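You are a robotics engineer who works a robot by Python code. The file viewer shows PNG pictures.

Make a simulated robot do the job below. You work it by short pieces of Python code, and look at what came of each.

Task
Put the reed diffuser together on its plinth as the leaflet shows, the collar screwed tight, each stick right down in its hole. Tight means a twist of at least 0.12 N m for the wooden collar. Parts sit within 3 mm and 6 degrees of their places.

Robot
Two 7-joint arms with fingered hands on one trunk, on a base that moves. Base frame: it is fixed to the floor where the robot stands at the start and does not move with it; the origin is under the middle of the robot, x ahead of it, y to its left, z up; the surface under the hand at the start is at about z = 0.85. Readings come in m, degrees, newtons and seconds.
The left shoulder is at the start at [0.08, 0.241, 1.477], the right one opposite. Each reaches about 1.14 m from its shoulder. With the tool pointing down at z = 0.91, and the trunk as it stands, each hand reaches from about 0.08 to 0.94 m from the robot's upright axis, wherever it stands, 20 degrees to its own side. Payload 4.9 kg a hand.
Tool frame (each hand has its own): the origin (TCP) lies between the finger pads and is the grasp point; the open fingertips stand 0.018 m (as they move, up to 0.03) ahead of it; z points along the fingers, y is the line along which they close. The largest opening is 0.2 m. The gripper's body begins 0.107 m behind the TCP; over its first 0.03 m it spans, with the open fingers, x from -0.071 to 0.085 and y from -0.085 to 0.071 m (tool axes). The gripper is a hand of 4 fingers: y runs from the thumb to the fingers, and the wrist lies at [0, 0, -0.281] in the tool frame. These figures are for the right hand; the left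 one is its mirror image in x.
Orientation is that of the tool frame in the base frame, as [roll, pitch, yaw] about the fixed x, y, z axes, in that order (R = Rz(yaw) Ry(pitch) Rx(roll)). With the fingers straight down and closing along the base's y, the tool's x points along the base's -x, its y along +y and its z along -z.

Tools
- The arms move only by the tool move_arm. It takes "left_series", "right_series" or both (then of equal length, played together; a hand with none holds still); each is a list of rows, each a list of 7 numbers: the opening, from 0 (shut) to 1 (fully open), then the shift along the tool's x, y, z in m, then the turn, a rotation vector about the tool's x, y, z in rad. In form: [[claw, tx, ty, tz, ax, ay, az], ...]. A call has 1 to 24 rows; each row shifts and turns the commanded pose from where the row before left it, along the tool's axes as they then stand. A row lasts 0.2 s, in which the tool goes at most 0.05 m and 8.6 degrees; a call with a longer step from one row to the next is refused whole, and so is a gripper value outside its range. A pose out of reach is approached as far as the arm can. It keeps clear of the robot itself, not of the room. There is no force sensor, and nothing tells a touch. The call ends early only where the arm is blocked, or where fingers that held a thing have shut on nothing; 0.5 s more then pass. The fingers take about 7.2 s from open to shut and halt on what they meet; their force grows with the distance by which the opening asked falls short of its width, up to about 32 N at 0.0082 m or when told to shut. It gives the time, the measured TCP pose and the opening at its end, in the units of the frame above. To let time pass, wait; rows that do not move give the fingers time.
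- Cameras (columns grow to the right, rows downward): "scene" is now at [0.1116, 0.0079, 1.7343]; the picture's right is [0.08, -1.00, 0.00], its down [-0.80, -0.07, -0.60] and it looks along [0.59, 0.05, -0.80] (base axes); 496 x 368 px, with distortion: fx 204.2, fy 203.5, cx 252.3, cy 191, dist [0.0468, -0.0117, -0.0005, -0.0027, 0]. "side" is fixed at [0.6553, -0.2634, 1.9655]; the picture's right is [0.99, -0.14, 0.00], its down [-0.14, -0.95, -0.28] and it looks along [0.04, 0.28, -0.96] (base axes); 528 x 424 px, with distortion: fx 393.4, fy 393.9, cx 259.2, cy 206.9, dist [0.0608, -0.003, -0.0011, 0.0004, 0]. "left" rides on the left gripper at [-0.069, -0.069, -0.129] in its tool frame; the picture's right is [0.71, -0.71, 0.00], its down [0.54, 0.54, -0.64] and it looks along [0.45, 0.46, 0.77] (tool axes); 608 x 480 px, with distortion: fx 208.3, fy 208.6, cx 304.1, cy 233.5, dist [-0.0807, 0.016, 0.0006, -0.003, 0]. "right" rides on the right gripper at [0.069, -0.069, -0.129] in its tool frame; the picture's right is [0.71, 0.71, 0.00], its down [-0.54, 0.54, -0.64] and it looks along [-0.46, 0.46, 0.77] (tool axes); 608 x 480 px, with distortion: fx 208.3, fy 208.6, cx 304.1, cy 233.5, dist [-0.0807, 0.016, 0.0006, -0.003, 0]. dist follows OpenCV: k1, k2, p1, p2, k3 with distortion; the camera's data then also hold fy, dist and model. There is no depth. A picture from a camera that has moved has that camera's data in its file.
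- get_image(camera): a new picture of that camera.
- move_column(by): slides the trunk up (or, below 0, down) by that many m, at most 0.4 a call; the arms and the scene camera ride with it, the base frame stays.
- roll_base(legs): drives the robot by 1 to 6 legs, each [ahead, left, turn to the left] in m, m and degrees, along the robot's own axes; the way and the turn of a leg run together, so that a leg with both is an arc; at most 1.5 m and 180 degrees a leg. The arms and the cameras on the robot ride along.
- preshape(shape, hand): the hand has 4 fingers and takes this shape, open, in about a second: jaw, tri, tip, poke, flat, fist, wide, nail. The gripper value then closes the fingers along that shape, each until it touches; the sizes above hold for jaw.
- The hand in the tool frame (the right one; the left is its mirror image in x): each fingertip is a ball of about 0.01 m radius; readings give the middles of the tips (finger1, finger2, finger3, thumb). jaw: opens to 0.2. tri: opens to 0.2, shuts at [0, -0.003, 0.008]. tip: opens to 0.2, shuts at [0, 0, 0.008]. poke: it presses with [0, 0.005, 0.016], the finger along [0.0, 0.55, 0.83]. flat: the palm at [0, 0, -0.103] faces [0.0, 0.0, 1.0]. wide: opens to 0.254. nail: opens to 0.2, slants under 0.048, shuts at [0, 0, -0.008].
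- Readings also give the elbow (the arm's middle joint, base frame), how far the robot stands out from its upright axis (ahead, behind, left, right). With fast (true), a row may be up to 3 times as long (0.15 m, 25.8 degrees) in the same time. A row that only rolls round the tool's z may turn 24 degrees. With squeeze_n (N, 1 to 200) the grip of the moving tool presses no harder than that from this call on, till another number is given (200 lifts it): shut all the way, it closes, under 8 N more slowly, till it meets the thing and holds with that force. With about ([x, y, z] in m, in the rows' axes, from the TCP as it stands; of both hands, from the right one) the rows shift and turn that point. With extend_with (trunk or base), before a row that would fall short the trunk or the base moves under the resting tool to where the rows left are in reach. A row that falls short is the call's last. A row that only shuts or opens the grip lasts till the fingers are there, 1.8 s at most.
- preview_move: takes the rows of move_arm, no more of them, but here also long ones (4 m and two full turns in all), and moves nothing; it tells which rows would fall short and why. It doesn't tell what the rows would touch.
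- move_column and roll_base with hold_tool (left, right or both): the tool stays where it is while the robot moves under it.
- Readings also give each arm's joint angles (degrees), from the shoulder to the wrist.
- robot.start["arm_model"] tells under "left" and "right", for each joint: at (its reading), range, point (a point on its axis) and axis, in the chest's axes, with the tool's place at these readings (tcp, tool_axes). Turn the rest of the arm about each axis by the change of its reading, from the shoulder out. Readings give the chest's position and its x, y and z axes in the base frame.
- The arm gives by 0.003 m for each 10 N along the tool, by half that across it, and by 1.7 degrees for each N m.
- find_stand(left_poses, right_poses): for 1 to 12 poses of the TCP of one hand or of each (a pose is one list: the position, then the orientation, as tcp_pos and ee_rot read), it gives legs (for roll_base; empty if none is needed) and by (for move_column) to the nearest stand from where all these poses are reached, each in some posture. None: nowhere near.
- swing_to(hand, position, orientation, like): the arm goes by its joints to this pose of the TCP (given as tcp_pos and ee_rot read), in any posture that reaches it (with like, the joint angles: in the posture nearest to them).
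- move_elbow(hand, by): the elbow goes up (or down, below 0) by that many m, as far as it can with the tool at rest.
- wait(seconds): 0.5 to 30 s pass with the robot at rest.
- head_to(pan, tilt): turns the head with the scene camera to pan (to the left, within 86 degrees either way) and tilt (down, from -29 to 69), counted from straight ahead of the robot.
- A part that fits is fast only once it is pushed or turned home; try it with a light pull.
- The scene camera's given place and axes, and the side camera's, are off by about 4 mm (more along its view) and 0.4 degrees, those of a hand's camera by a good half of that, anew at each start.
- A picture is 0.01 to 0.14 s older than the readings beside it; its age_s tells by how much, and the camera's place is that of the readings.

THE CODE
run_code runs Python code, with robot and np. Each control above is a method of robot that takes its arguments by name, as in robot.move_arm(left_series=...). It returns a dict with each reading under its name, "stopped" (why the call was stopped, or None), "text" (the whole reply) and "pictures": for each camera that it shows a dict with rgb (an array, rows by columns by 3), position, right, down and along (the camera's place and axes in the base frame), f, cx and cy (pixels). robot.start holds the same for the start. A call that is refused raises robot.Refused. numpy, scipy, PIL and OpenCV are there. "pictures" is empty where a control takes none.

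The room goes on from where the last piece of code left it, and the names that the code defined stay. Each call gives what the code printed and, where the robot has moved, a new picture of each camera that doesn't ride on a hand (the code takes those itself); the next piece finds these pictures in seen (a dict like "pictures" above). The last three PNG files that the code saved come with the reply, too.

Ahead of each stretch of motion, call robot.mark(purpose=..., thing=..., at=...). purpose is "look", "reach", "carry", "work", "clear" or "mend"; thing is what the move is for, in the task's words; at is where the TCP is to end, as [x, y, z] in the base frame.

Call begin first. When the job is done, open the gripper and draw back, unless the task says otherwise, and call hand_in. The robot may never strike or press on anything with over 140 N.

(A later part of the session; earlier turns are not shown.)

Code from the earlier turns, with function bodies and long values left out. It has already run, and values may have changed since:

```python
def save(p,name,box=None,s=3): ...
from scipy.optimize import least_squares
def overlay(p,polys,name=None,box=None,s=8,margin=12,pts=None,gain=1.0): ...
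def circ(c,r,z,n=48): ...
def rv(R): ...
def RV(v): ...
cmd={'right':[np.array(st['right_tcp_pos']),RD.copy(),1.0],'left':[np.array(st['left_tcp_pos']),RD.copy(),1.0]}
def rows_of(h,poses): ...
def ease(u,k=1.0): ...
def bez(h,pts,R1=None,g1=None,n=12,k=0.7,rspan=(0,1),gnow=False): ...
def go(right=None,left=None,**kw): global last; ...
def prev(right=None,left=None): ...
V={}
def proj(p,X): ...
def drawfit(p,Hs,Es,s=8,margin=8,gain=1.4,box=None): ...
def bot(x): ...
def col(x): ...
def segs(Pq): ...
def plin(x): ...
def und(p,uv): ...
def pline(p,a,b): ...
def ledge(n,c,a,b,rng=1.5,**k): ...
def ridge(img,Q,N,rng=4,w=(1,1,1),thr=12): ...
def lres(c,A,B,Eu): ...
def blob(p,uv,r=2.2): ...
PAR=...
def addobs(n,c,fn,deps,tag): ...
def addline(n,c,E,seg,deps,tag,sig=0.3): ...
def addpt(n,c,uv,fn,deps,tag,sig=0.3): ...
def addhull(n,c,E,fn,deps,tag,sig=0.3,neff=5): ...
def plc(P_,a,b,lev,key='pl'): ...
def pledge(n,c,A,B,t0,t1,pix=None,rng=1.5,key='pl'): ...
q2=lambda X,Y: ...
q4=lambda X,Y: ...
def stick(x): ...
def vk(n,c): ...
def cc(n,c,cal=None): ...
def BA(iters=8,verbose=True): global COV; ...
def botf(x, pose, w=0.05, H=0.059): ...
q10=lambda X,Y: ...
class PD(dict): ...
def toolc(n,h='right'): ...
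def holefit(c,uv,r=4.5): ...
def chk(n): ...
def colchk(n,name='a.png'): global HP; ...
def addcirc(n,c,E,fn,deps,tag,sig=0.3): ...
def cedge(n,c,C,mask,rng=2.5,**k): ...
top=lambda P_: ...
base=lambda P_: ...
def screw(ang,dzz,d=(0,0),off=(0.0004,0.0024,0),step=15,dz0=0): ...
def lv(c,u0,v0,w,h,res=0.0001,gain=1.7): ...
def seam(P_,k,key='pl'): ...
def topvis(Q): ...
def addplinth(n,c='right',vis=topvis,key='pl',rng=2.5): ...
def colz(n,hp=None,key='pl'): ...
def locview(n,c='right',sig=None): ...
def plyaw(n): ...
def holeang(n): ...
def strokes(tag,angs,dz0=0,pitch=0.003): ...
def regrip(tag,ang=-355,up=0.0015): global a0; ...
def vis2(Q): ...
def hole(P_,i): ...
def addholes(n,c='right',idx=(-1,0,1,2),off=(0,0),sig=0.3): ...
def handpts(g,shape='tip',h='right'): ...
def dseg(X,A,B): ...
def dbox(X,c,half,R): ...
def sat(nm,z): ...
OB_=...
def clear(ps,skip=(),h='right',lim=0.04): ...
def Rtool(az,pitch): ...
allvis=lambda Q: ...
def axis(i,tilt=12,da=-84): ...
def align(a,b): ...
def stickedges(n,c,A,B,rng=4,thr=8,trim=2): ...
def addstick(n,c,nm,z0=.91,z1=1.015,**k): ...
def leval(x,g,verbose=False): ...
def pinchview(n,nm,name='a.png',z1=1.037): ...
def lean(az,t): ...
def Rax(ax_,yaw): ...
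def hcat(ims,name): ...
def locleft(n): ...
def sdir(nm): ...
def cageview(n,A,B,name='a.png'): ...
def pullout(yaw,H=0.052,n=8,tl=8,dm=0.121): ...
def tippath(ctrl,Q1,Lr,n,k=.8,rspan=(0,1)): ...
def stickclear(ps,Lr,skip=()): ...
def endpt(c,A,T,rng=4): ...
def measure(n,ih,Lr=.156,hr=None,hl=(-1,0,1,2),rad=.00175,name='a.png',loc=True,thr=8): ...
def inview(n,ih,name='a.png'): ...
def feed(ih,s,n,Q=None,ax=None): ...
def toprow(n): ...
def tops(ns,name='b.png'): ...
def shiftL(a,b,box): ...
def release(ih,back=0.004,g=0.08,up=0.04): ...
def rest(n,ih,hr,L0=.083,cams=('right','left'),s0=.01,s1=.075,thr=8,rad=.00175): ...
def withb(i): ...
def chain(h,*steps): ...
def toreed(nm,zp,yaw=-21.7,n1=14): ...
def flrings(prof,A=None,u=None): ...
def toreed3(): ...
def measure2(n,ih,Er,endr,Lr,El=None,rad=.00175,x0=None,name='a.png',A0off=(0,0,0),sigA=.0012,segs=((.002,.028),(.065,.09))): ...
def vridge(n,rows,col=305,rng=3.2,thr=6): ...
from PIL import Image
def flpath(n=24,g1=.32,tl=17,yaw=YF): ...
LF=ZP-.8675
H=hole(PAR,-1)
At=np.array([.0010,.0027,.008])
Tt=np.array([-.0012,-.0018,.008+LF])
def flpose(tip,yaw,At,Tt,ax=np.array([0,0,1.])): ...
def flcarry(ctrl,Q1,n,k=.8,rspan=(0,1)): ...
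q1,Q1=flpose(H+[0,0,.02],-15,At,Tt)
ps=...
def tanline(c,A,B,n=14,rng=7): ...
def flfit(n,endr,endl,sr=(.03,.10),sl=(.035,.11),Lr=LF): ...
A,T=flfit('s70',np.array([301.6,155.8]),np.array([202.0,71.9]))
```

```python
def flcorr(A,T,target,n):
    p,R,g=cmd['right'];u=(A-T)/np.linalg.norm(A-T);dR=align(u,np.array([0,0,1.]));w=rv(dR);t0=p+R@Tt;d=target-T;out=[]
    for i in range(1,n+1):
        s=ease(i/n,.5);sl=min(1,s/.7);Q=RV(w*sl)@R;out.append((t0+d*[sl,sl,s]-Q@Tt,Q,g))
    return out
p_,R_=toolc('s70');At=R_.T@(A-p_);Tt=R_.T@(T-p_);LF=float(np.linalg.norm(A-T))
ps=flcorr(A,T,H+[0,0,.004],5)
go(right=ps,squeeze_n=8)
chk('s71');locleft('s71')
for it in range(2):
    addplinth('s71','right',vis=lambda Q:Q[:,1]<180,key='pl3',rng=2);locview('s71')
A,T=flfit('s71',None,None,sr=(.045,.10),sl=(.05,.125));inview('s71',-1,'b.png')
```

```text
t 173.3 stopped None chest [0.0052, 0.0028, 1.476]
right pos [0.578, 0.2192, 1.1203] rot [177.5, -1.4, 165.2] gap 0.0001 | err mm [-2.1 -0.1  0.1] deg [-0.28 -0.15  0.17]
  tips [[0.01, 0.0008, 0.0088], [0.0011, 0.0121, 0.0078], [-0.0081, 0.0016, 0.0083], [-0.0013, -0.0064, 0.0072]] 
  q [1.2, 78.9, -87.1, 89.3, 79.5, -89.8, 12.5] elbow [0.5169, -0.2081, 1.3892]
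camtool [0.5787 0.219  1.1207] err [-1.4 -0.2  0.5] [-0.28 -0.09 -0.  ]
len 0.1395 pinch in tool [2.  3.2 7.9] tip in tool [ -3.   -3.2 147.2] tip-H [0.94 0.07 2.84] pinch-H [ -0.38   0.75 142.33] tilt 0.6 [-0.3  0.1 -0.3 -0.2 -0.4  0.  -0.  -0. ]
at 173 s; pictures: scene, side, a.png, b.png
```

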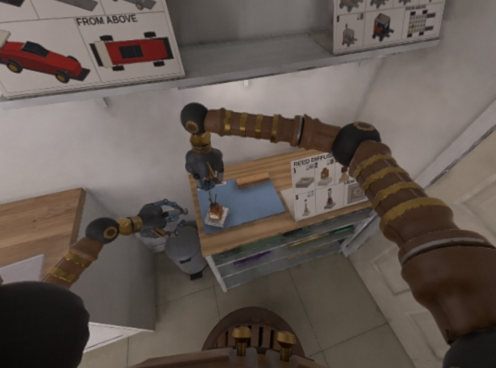

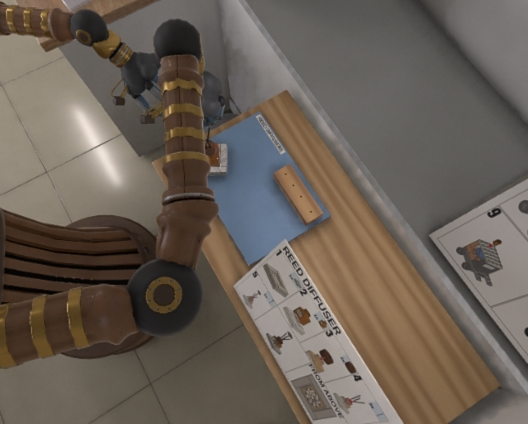

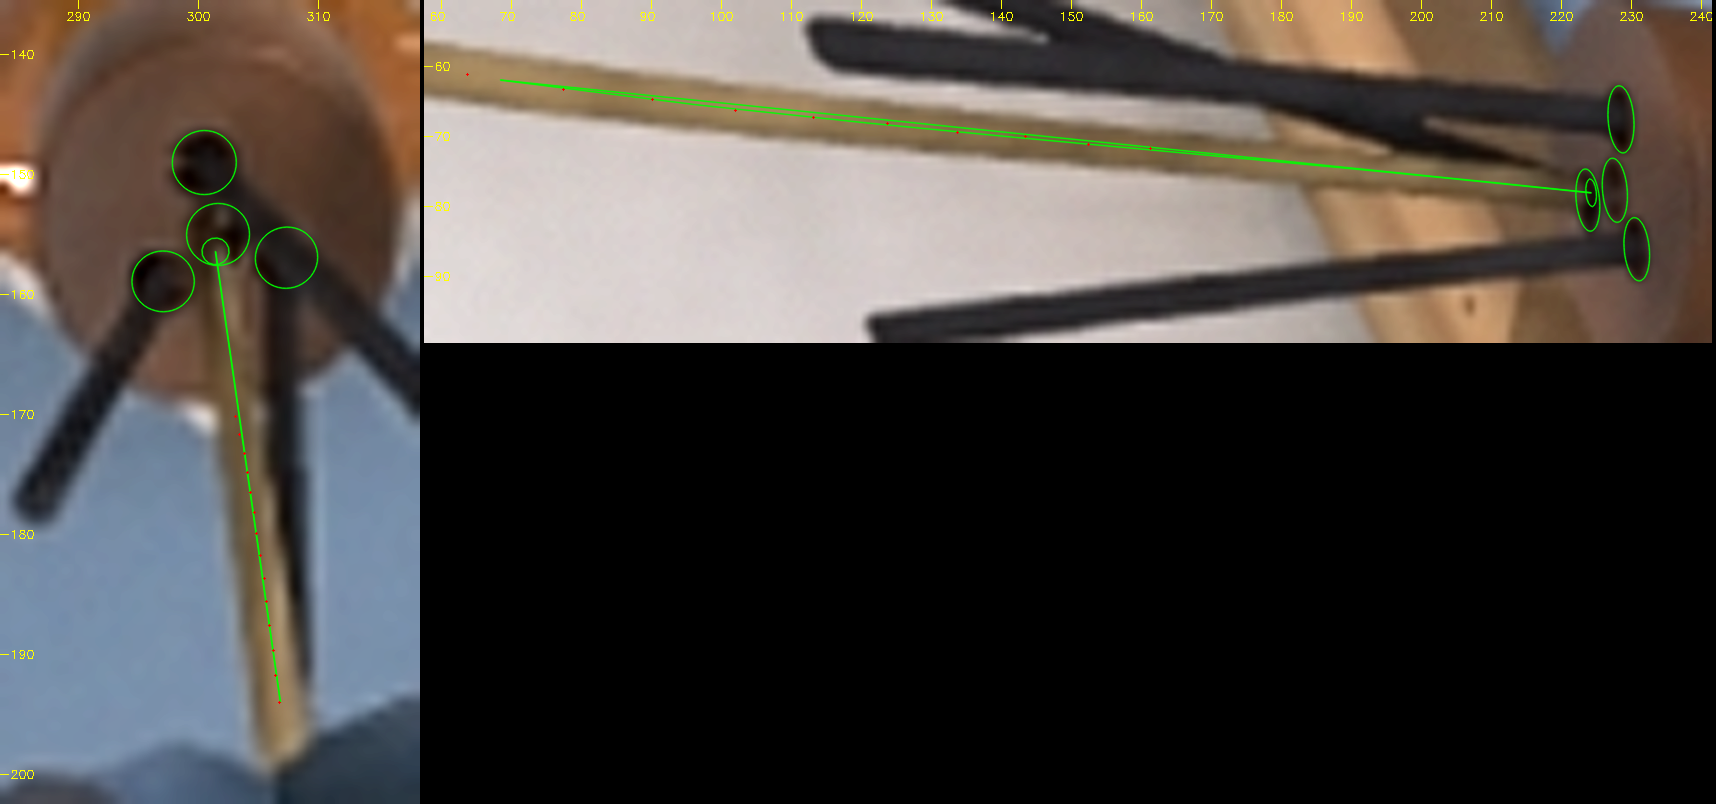

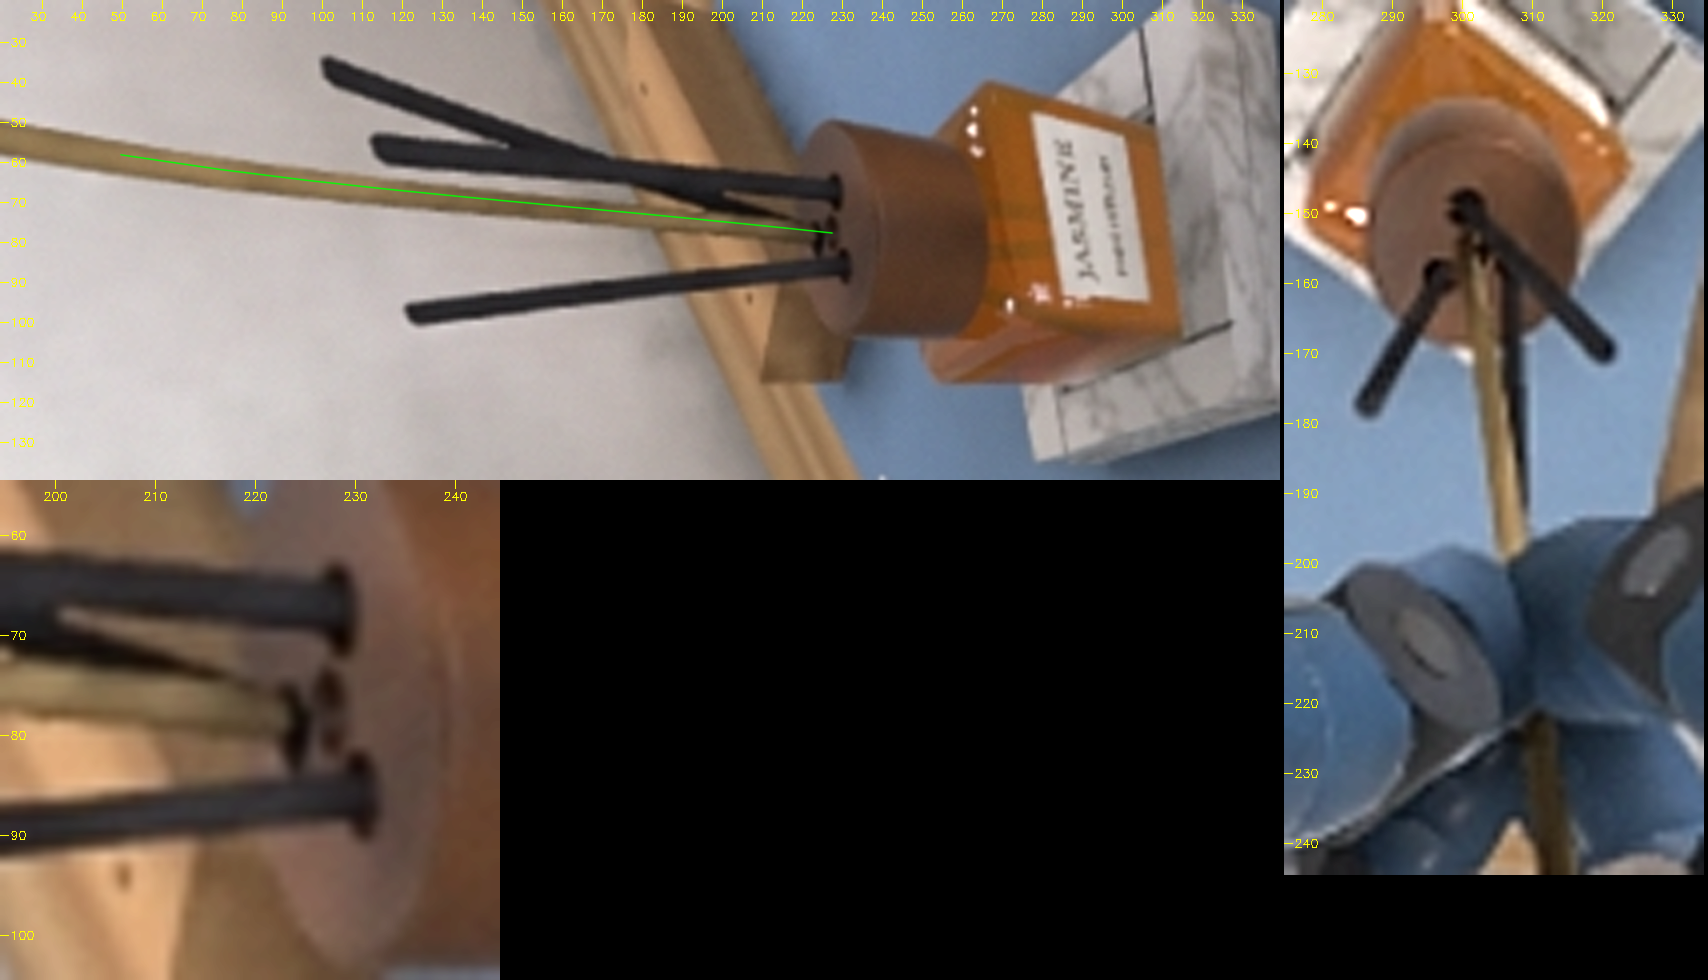

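```python
p,R,g=cmd['right'];d=np.array([-.0007,0,0])
zs=[.0015,.004,.008,.013,.019,.026,.032,.037,.041,.044]
ps=[(p+d*(1 if i<3 else max(0,1-(i-2)/5))+[0,-.0006*i/9,-z],R,g) for i,z in enumerate(zs)]
clear(ps+[(ps[-1][0],R,gg) for gg in (.05,.1,.15,.2,.3)],skip=('fl','flhead'))
go(right=ps,squeeze_n=8)
chk('s72');inview('s72',-1,'b.png');save(V['s72']['left'],'a.png',box=(0,0,360,200),s=4);save(V['s72']['right'],'c.png',box=(200,130,410,340),s=5)
```

```text
{'b0': (0.0041, 10, 'th'), 'b1': (0.0072, 11, 'f2'), 'b2': (0.0048, 12, 'f1')}
t 175.8 stopped None chest [0.0051, 0.0027, 1.4759]
right pos [0.5791, 0.2176, 1.0762] rot [177.5, -1.4, 165.2] gap 0.0001 | err mm [-1.  -1.1 -0. ] deg [-0.28 -0.15  0.17]
  tips [[0.0105, 0.0011, 0.0086], [0.0011, 0.0121, 0.0078], [-0.0081, 0.0016, 0.0083], [-0.0013, -0.0064, 0.0072]] 
  q [1.3, 76.2, -89.6, 88.1, 77.0, -87.0, 11.7] elbow [0.514, -0.207, 1.3727]
camtool [0.5792 0.2181 1.0756] err [-0.9 -0.6 -0.7] [-0.21 -0.18  0.05]
at 176 s; pictures: scene, side, b.png, a.png, c.png
```

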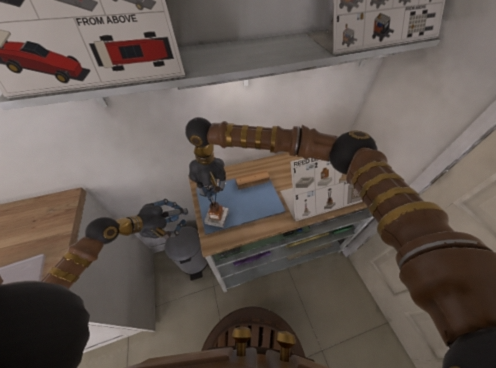

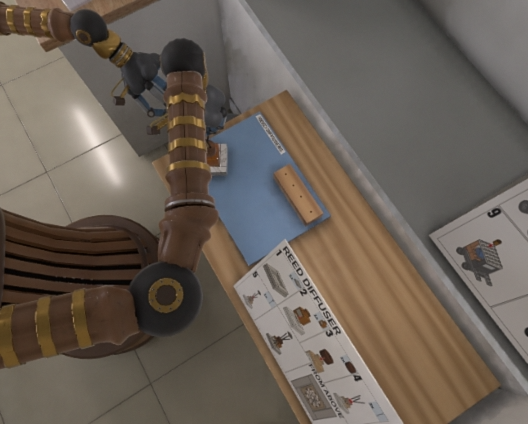

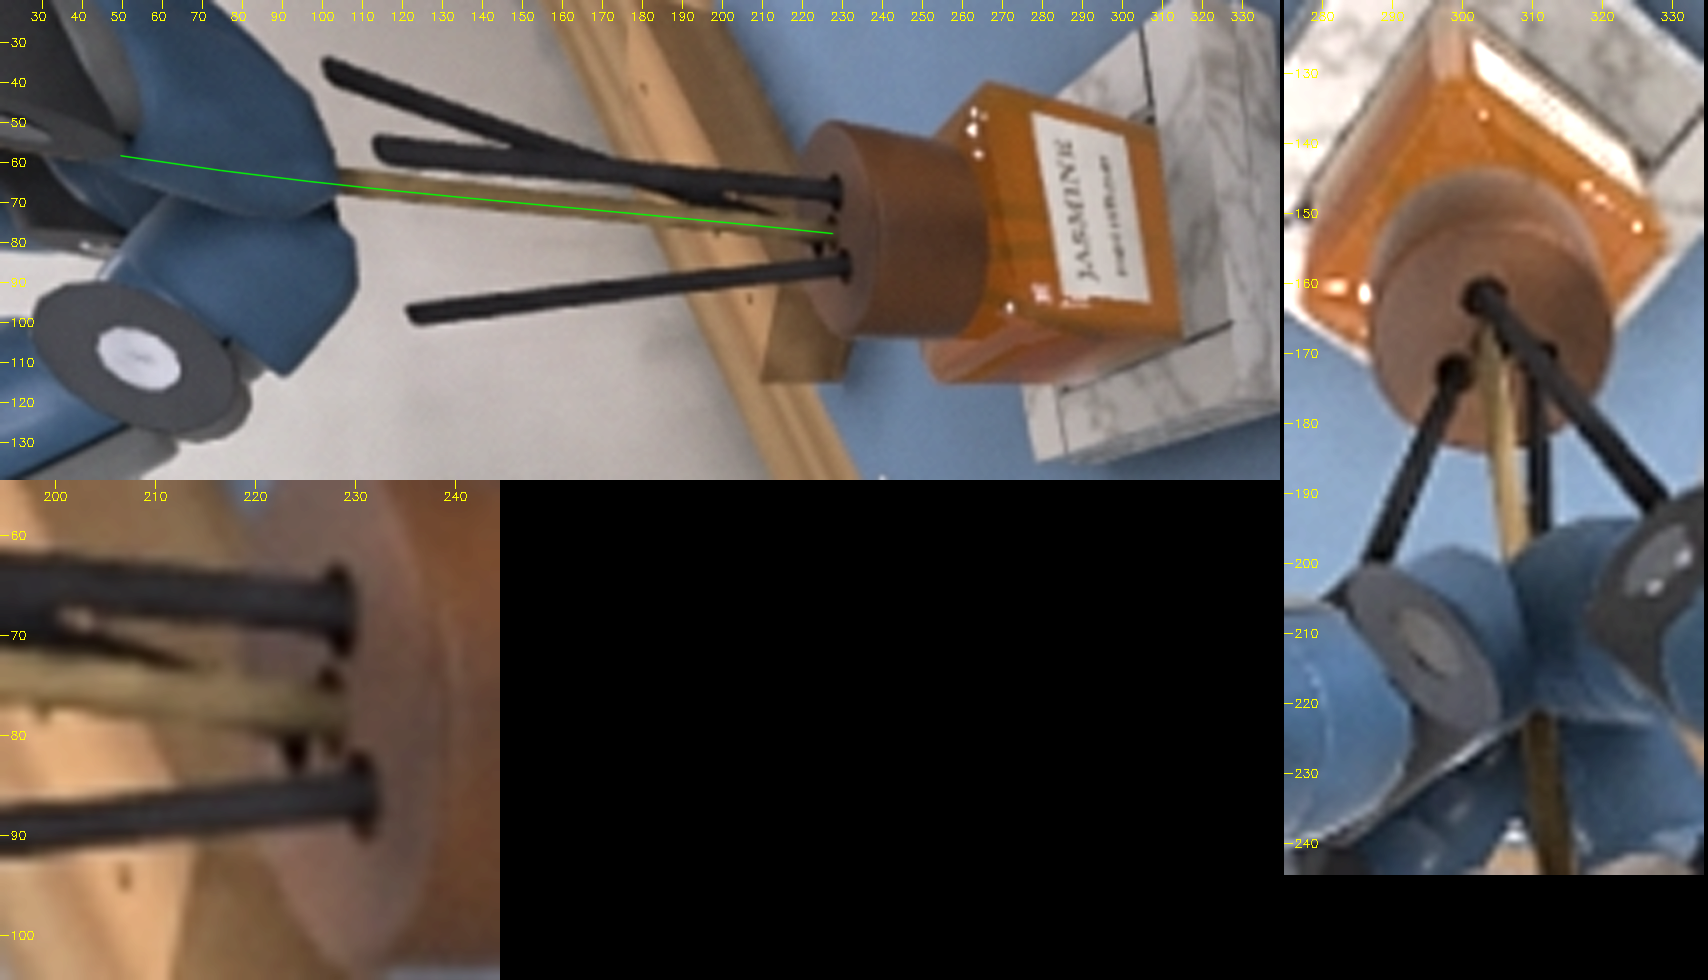

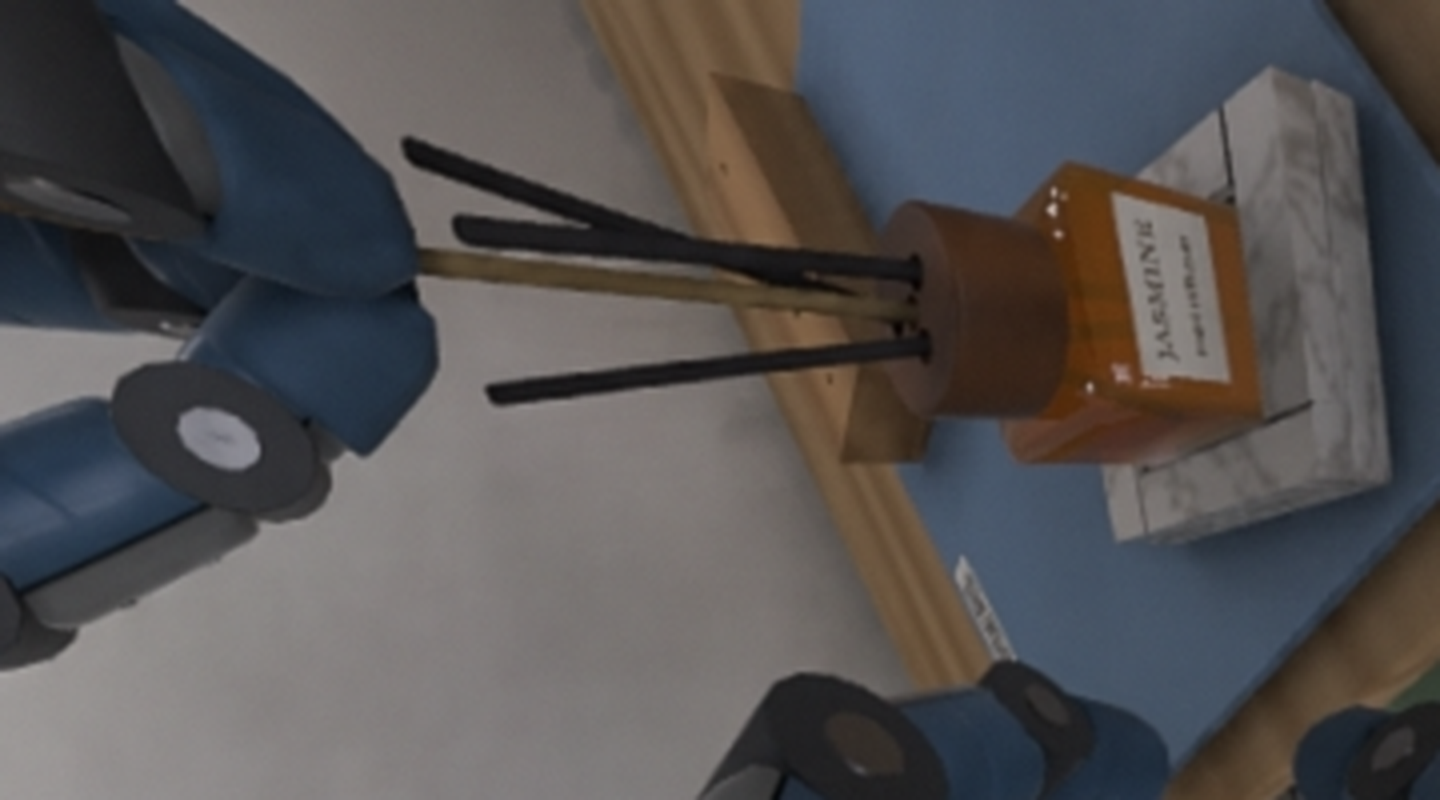

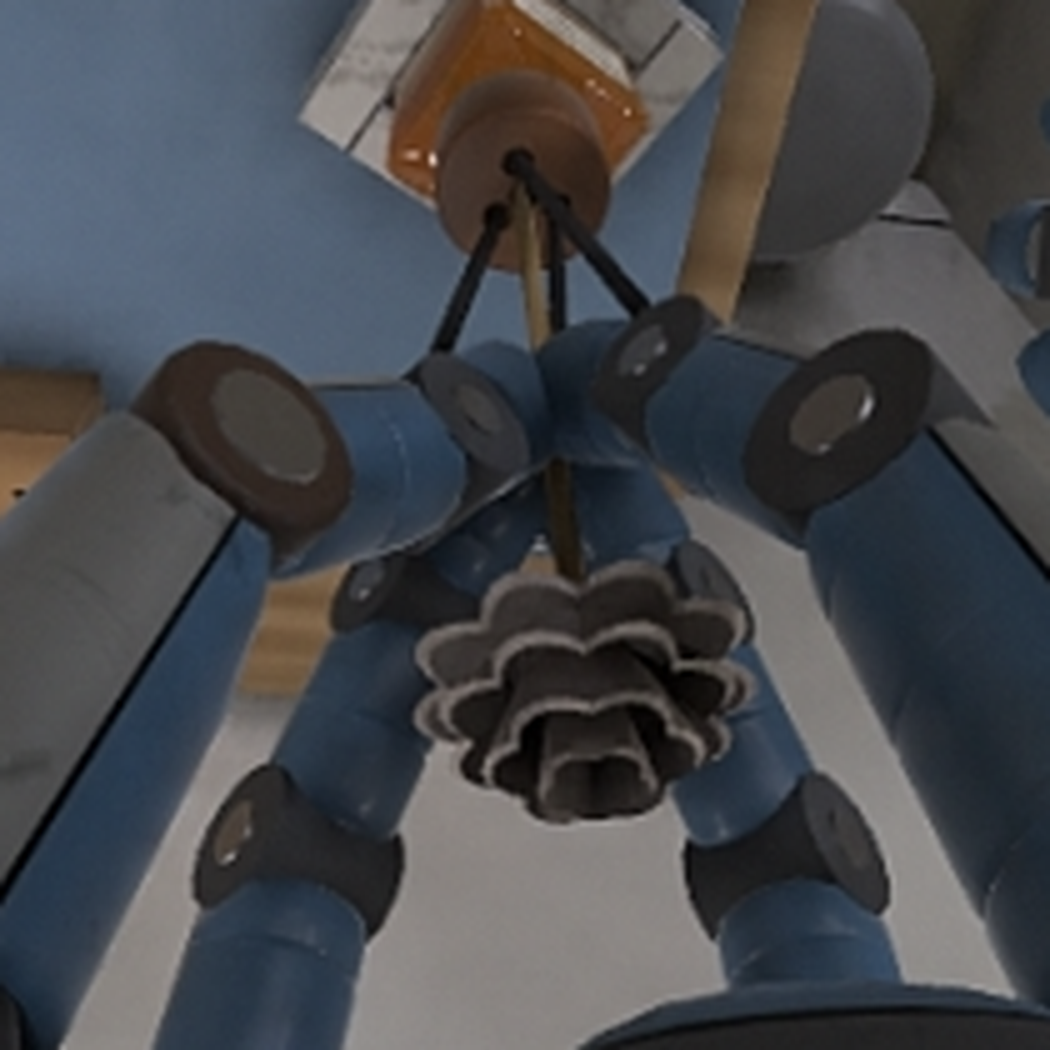

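```python
p,R,g=cmd['right'];Qv=Rax(np.array([0,0,1.]),-15);q=np.r_[H[:2],1.0775]-np.array([-.001,-.0005,0]);w=rv(R.T@Qv)
ps=[]
for i in range(1,13):
    s=min(1,max(0,(i-1)/4));s=s*s*(3-2*s)
    ps.append((p+(q-p)*s,R@RV(w*s),.005+.026*i))
ps=ps[:8]+[(q,Qv,.32)]
print(np.round((q-p)*1e3,1));clear(ps,skip=('fl','flhead'))
robot.mark(purpose='clear',thing='flower stick',at=[float(x) for x in q])
go(right=ps,squeeze_n=8)
chk('s73');inview('s73',-1,'b.png');save(V['s73']['left'],'a.png',box=(0,0,360,200),s=4);save(V['s73']['right'],'c.png',box=(200,110,410,320),s=5)
```

```text
[-1.2  4.7  1.3]
{'b0': (0.0042, 0, 'th'), 'b1': (0.0075, 1, 'f2'), 'b2': (0.0049, 3, 'f1')}
t 179.1 stopped None chest [0.0051, 0.0027, 1.4759]
right pos [0.5779, 0.223, 1.0775] rot [179.9, -0.3, 165.2] gap 0.0652 | err mm [-1.  -0.4  0. ] deg [0.17 0.26 0.2 ]
  tips [[0.0406, -0.0003, 0.0076], [0.0002, 0.0411, 0.0079], [-0.042, -0.001, 0.0079], [0.0004, -0.0423, 0.0084]] 
  q [-1.1, 77.0, -89.9, 86.1, 77.1, -88.9, 12.2] elbow [0.5137, -0.1948, 1.3758]
camtool [0.5778 0.2235 1.077 ] err [-1.   0.2 -0.5] [0.19 0.27 0.07]
at 179 s; pictures: scene, side, b.png, a.png, c.png
```

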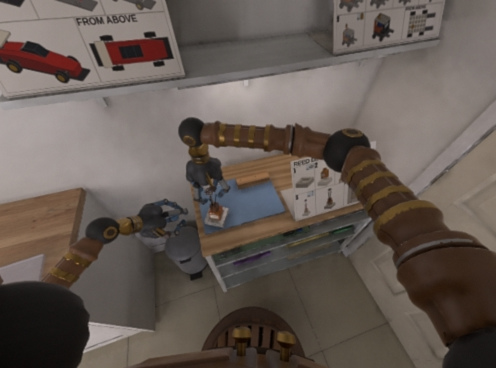

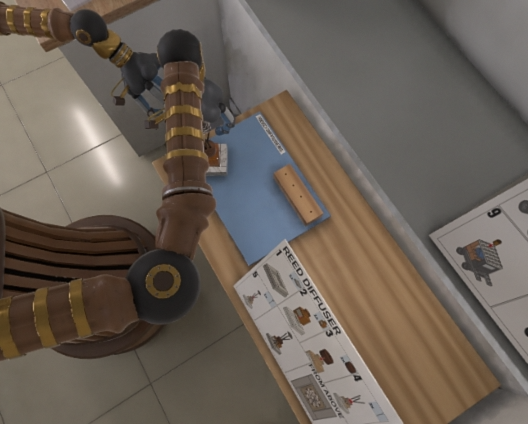

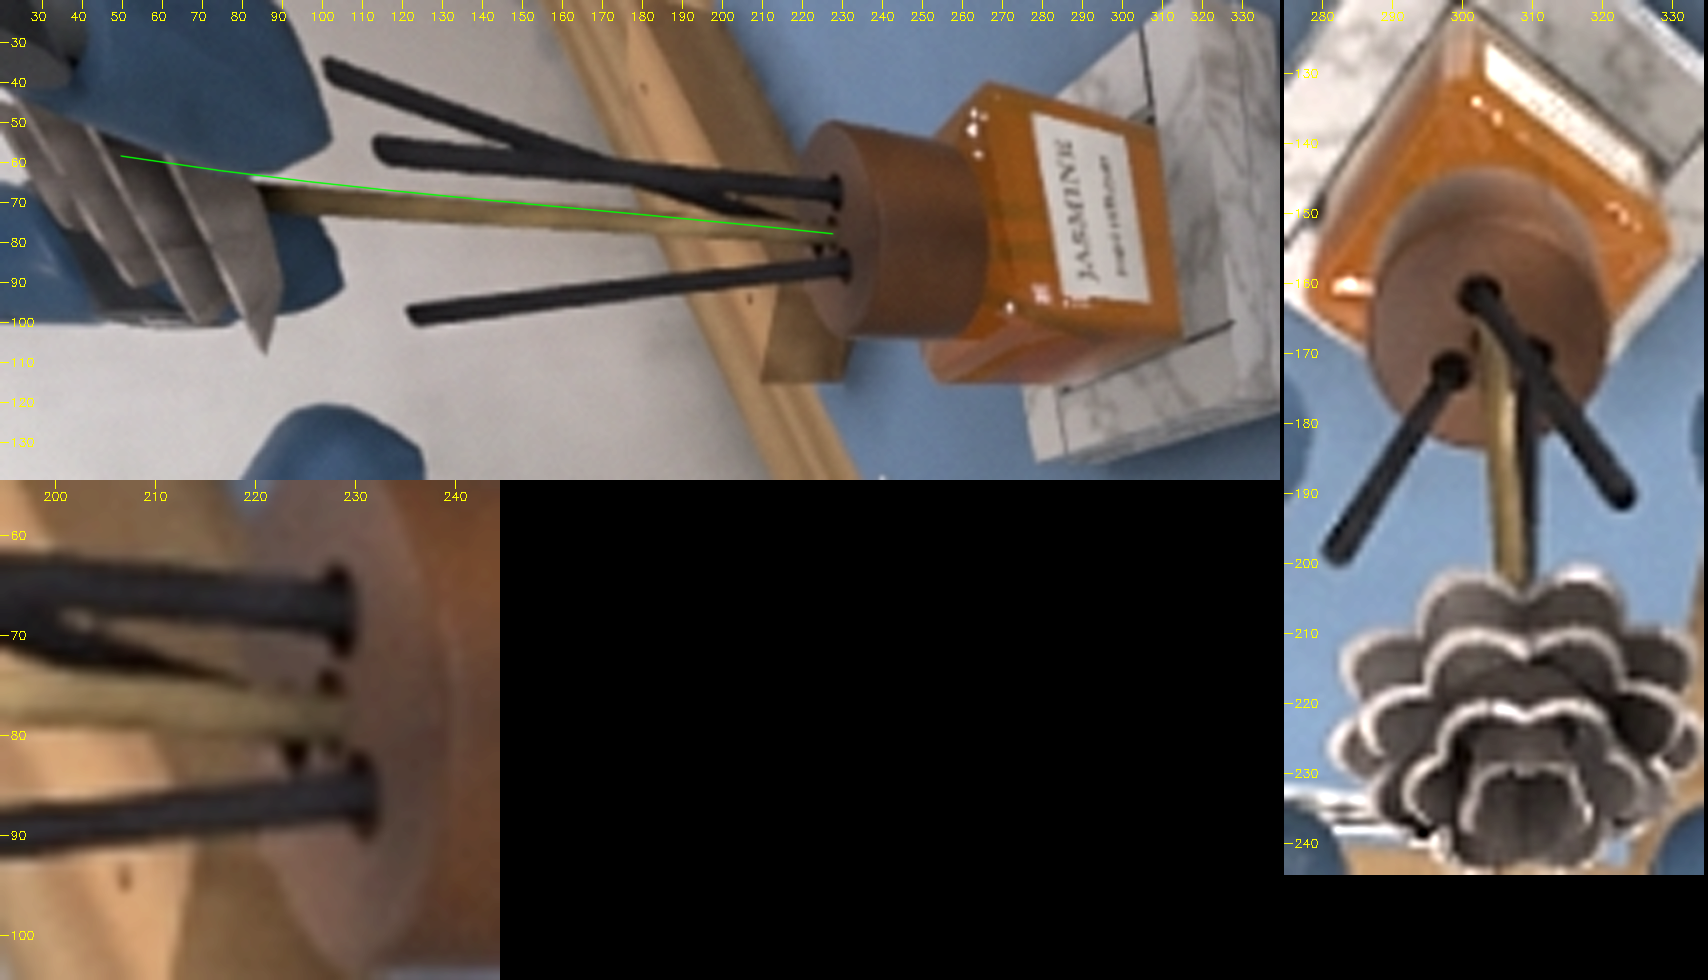

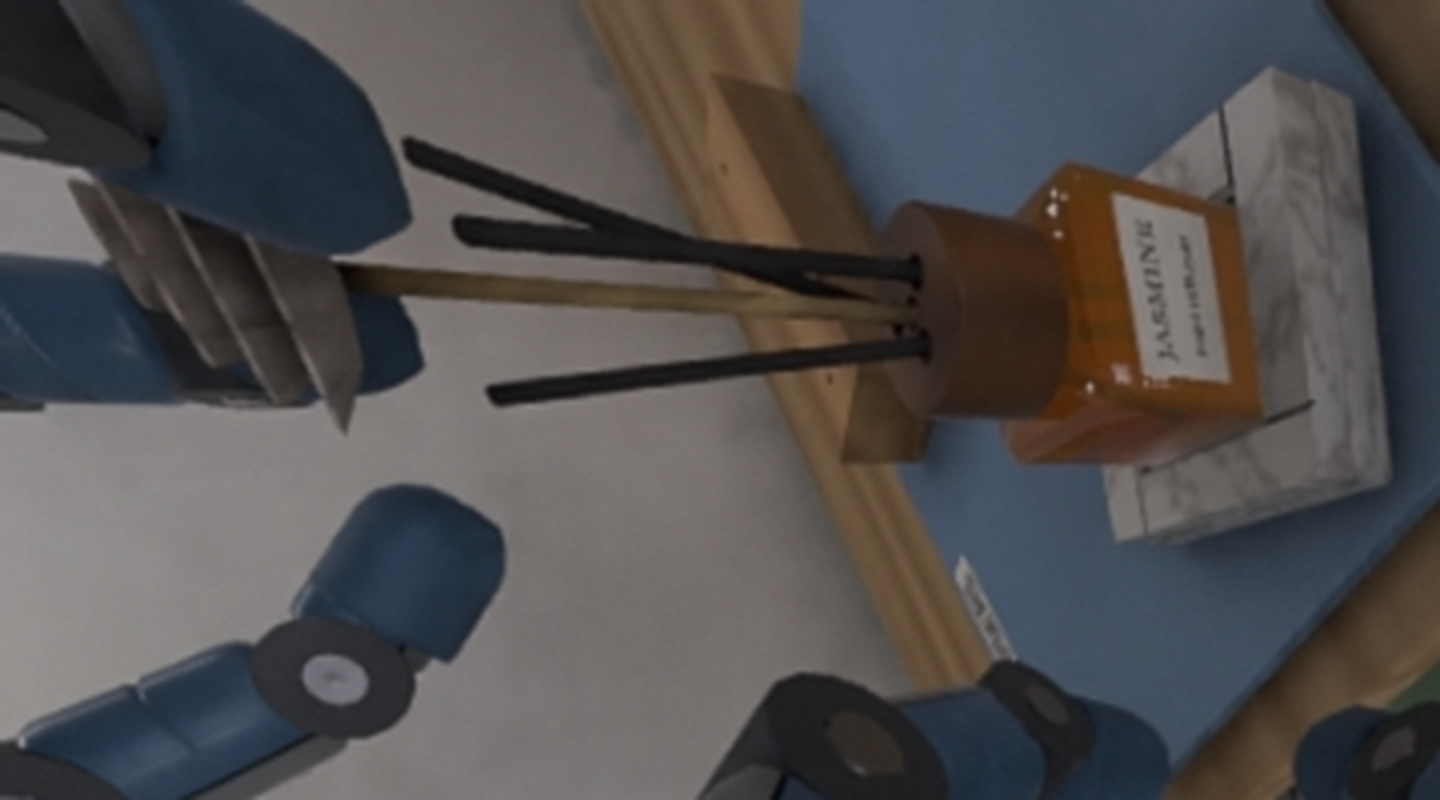

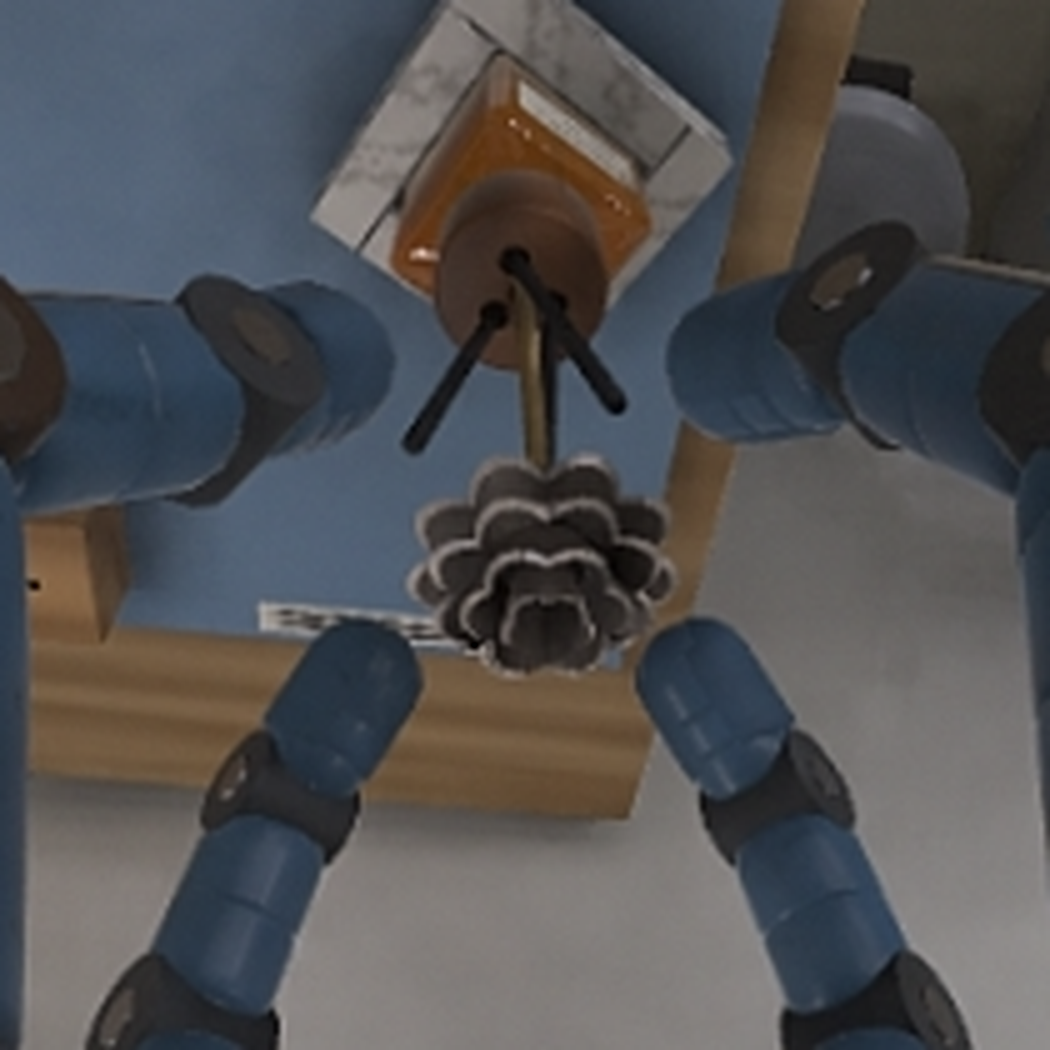

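```python
n='s73'
for it in range(2):
    addplinth(n,'right',vis=lambda Q:Q[:,1]<165,key='pl3',rng=2);locview(n)
cr,cl=cc(n,'right'),cc(n,'left');x=np.r_[H[:2],H+[.002,.002,.097]]
for it in range(2):
    B,J=np.r_[x[:2],H[2]],x[2:];u=(J-B)/np.linalg.norm(J-B)
    Er=tanline(cr,B+u*.02,B+u*.065,rng=4);El=np.vstack([tanline(cl,B+u*.04,B+u*.085,rng=8),tanline(cl,B+u*.003,B+u*.007,n=4,rng=5)]);Ur,Ul=und(cr,Er),und(cl,El)
    def f(x):
        B,J=np.r_[x[:2],H[2]],x[2:]
        return np.concatenate([lres(cr,B,J,Ur)*np.sqrt(4/len(Er))/.3,lres(cl,B,J,Ul)*np.sqrt(4/len(El))/.3,(B-H)[:2]/.001,(proj(cl,[J])[0]-[85,68.7])/.7])
    x=least_squares(f,x,x_scale=1e-3,loss='soft_l1').x
B,J=np.r_[x[:2],H[2]],x[2:];u=(J-B)/np.linalg.norm(J-B)
print('base off',np.round((B-H)*1e3,1),'junction',J,'off',np.round((J-H)*1e3,1),'tilt %.2f'%np.degrees(np.arccos(u[2])),'foot z',J[2]-(1.0495-.8675),J[2]-(1.0495-.869))
prof=[(.021,1.056),(.0175,1.0615),(.013,1.067),(.007,1.071)]
rg=flrings(prof,J-u*.0495,u)
hcat([overlay(cr,rg+[B+np.outer(np.linspace(0,.097,8),u)],s=9,gain=1.4),overlay(cl,rg+[B+np.outer(np.linspace(0,.097,8),u)],s=5,gain=1.4)],'a.png')
save(V[n]['left'],'b.png',box=(215,10,355,140),s=8)
print({k:np.round(v,4) for k,v in PAR.items() if k in('hl','pl3')})
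```

```text
base off [-0.6  0.7  0. ] junction [0.5778 0.2261 1.0671] off [-0.1  3.2 96.5] tilt 1.52 foot z 0.8851234525862725 0.8866234525862724
{'pl3': array([ 0.5779,  0.2229, -0.131 ]), 'hl': array([0.5779, 0.2229, 0.9706, 5.9386, 0.0081])}
at 179 s; pictures: a.png, b.png
```

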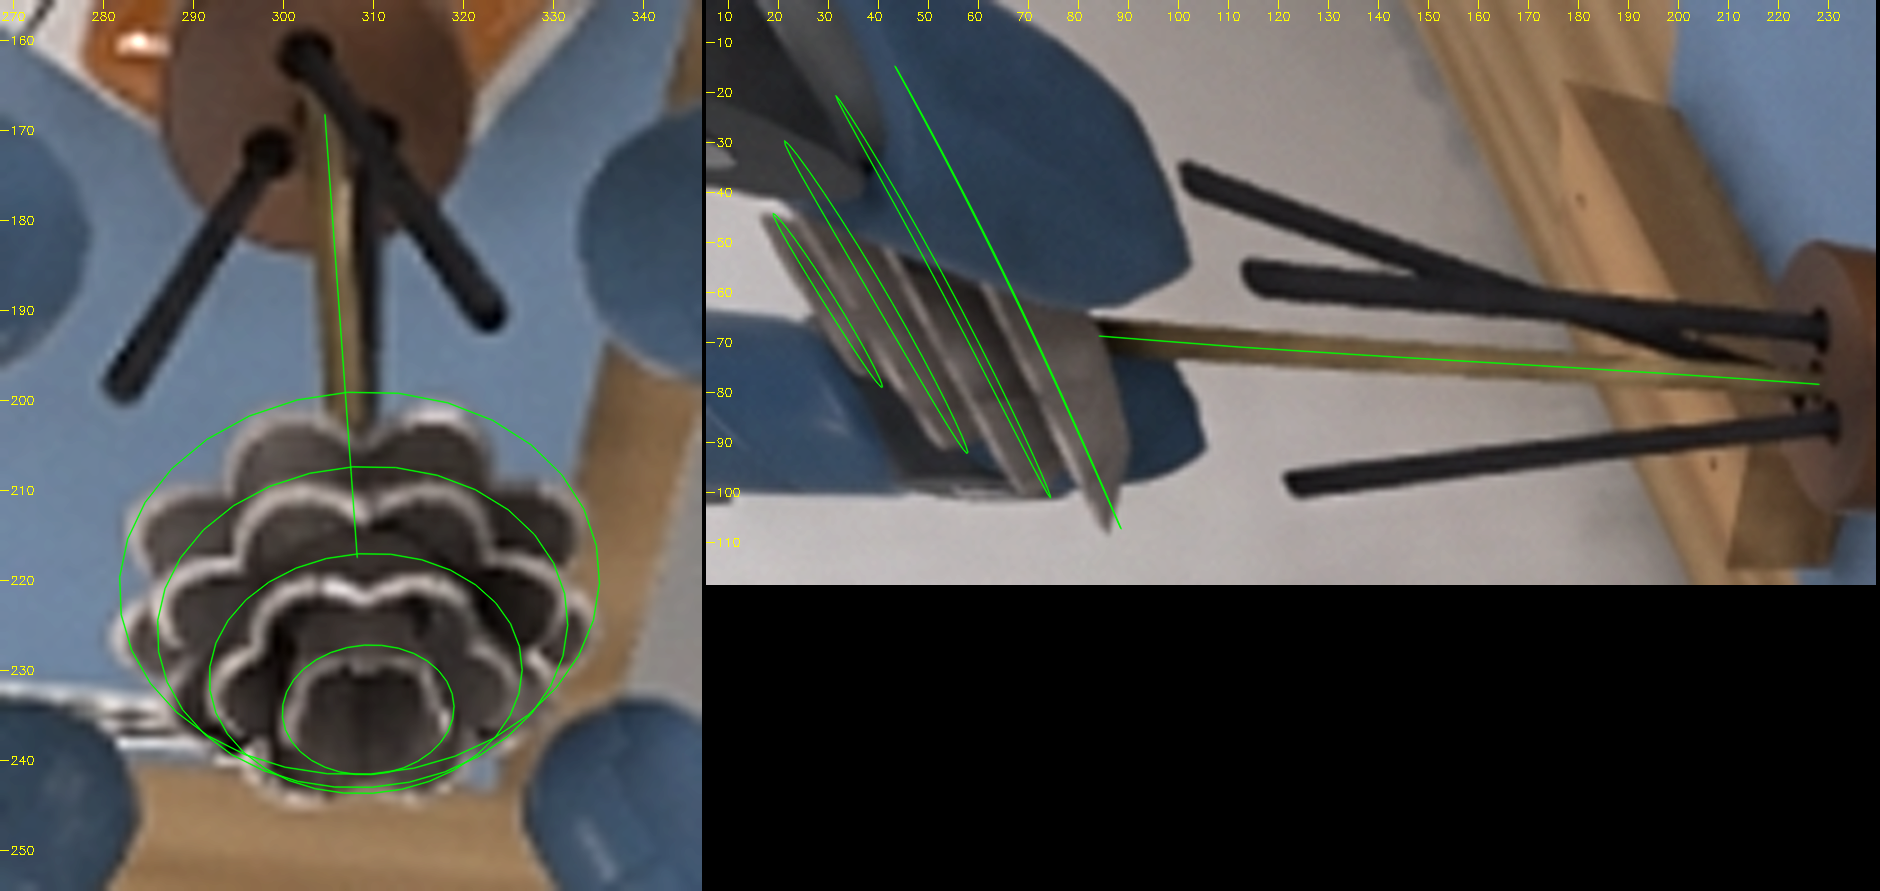

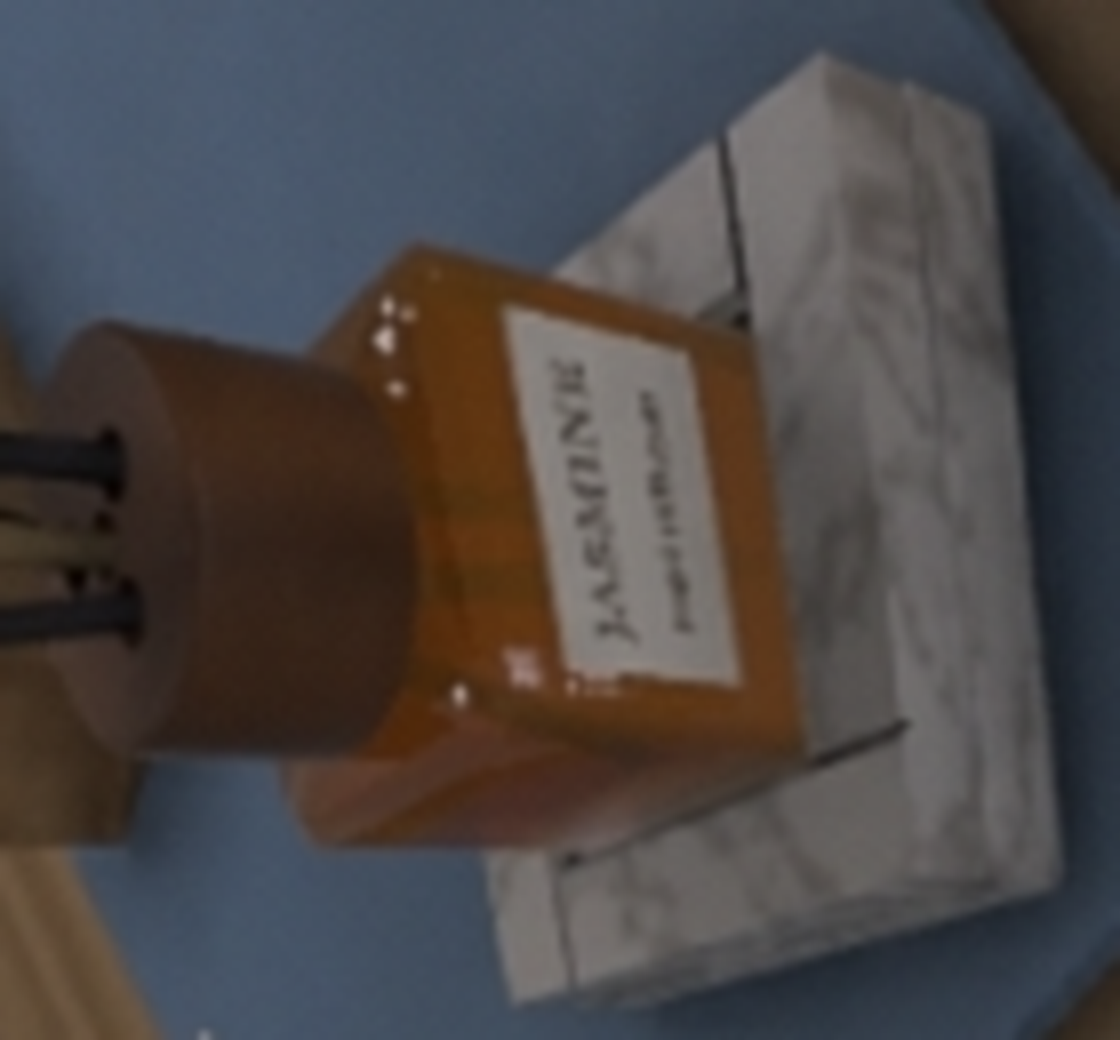

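```python
Hd=J+u*.011
OB_['flhead']=lambda X:np.hypot(np.maximum(0,np.linalg.norm((X-Hd)[:,:2],axis=1)-.0215),np.maximum(0,np.abs(X[:,2]-Hd[2])-.012))
p=cmd['right'][0];pl=cmd['left'][0]
pr_=bez('right',[p+[0,.003,.05],p+[0,0,.10],[.53,.10,1.19]],n=12,k=.8)
pl_=bez('left',[pl+[-.03,.055,.075]],n=12,k=.8)
clear(pr_,skip=('fl',),lim=.08);prev(pr_,pl_)
```

```text
{'shelf': (0.0648, 1, 'body'), 'flhead': (0.0077, 0, 'f2'), 'b0': (0.0207, 0, 'th'), 'b1': (0.0241, 0, 'f2'), 'b2': (0.0177, 0, 'f1')}
every row is in reach
left fingertips at the last pose, as now bent (base frame): [[0.494, 0.387, 1.06], [0.513, 0.424, 1.054], [0.487, 0.434, 1.024], [0.467, 0.397, 1.029]]
right fingertips at the last pose, as now bent (base frame): [[0.489, 0.11, 1.182], [0.539, 0.139, 1.182], [0.568, 0.088, 1.182], [0.518, 0.058, 1.182]]
at 179 s; pictures: scene, side
```

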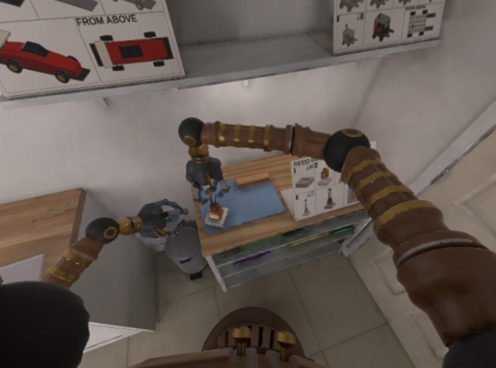

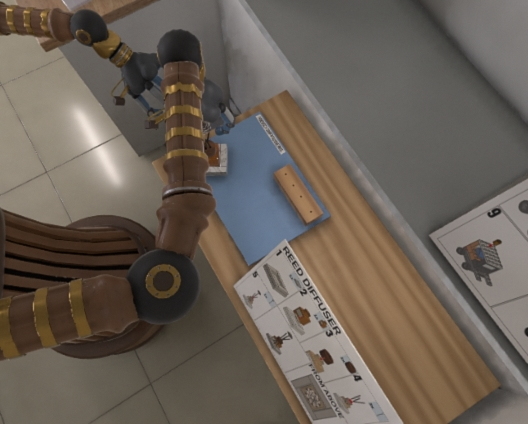

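```python
robot.mark(purpose='clear',thing='reed diffuser',at=[.53,.10,1.19])
go(right=pr_,left=pl_)
chk('s74');n='s74'
lines=[B+np.outer(np.linspace(0,.097,8),u)]+[hole(PAR,i)+np.outer(np.linspace(0,.083,6),axis(i)) for i in range(3)]
plo=np.array([[.5779,.2229,.861],[.5779,.2229,1.09]])
ims=[]
for c,s_,m in (('left',5,55),('right',9,40),('side',10,25)):
    uv=proj(cc(n,c),plo);Hh,Ww=V[n][c]['rgb'].shape[:2]
    box=(max(0,int(uv[:,0].min()-m)),max(0,int(uv[:,1].min()-m)),min(Ww,int(uv[:,0].max()+m)),min(Hh,int(uv[:,1].max()+m)))
    ims.append(overlay(cc(n,c),[],box=box,s=s_,gain=1.3))
Image.fromarray(np.rot90(ims[0],-1)).save('a.png');hcat(ims[1:],'b.png')
save(V['s66']['side'],'c.png',box=(225,235,385,424),s=6)
```

```text
t 182.0 stopped None chest [0.0031, 0.0016, 1.4774]
right pos [0.5287, 0.099, 1.1897] rot [-179.9, 0.0, 165.0] gap 0.0656 | err mm [-1.3 -1.  -0.3] deg [-0.1   0.03 -0.  ]
  tips [[0.0406, -0.0003, 0.0076], [0.0, 0.0421, 0.0076], [-0.0423, -0.0002, 0.0081], [0.0004, -0.0423, 0.0084]] 
  q [14.9, 82.8, -85.0, 110.6, 84.8, -97.3, 20.1] elbow [0.5211, -0.3148, 1.4231]
left pos [0.4854, 0.414, 1.0479] rot [147.7, 37.7, 99.1] gap 0.0403 | err mm [-1.  -2.6  1.5] deg [-0.24 -0.23  0.02]
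  tips [[-0.0296, 0.0004, 0.0072], [0.0004, 0.0292, 0.0075], [0.029, 0.0003, 0.0082], [0.0005, -0.0304, 0.0074]] 
  q [-50.8, -49.7, 70.0, 129.7, 73.6, -61.5, 19.3] elbow [-0.0997, 0.5227, 1.178]
camtool [0.5286 0.0991 1.1897] err [-1.4 -0.9 -0.3] [-0.22 -0.06 -0.02]
at 182 s; pictures: scene, side, a.png, b.png, c.png
```

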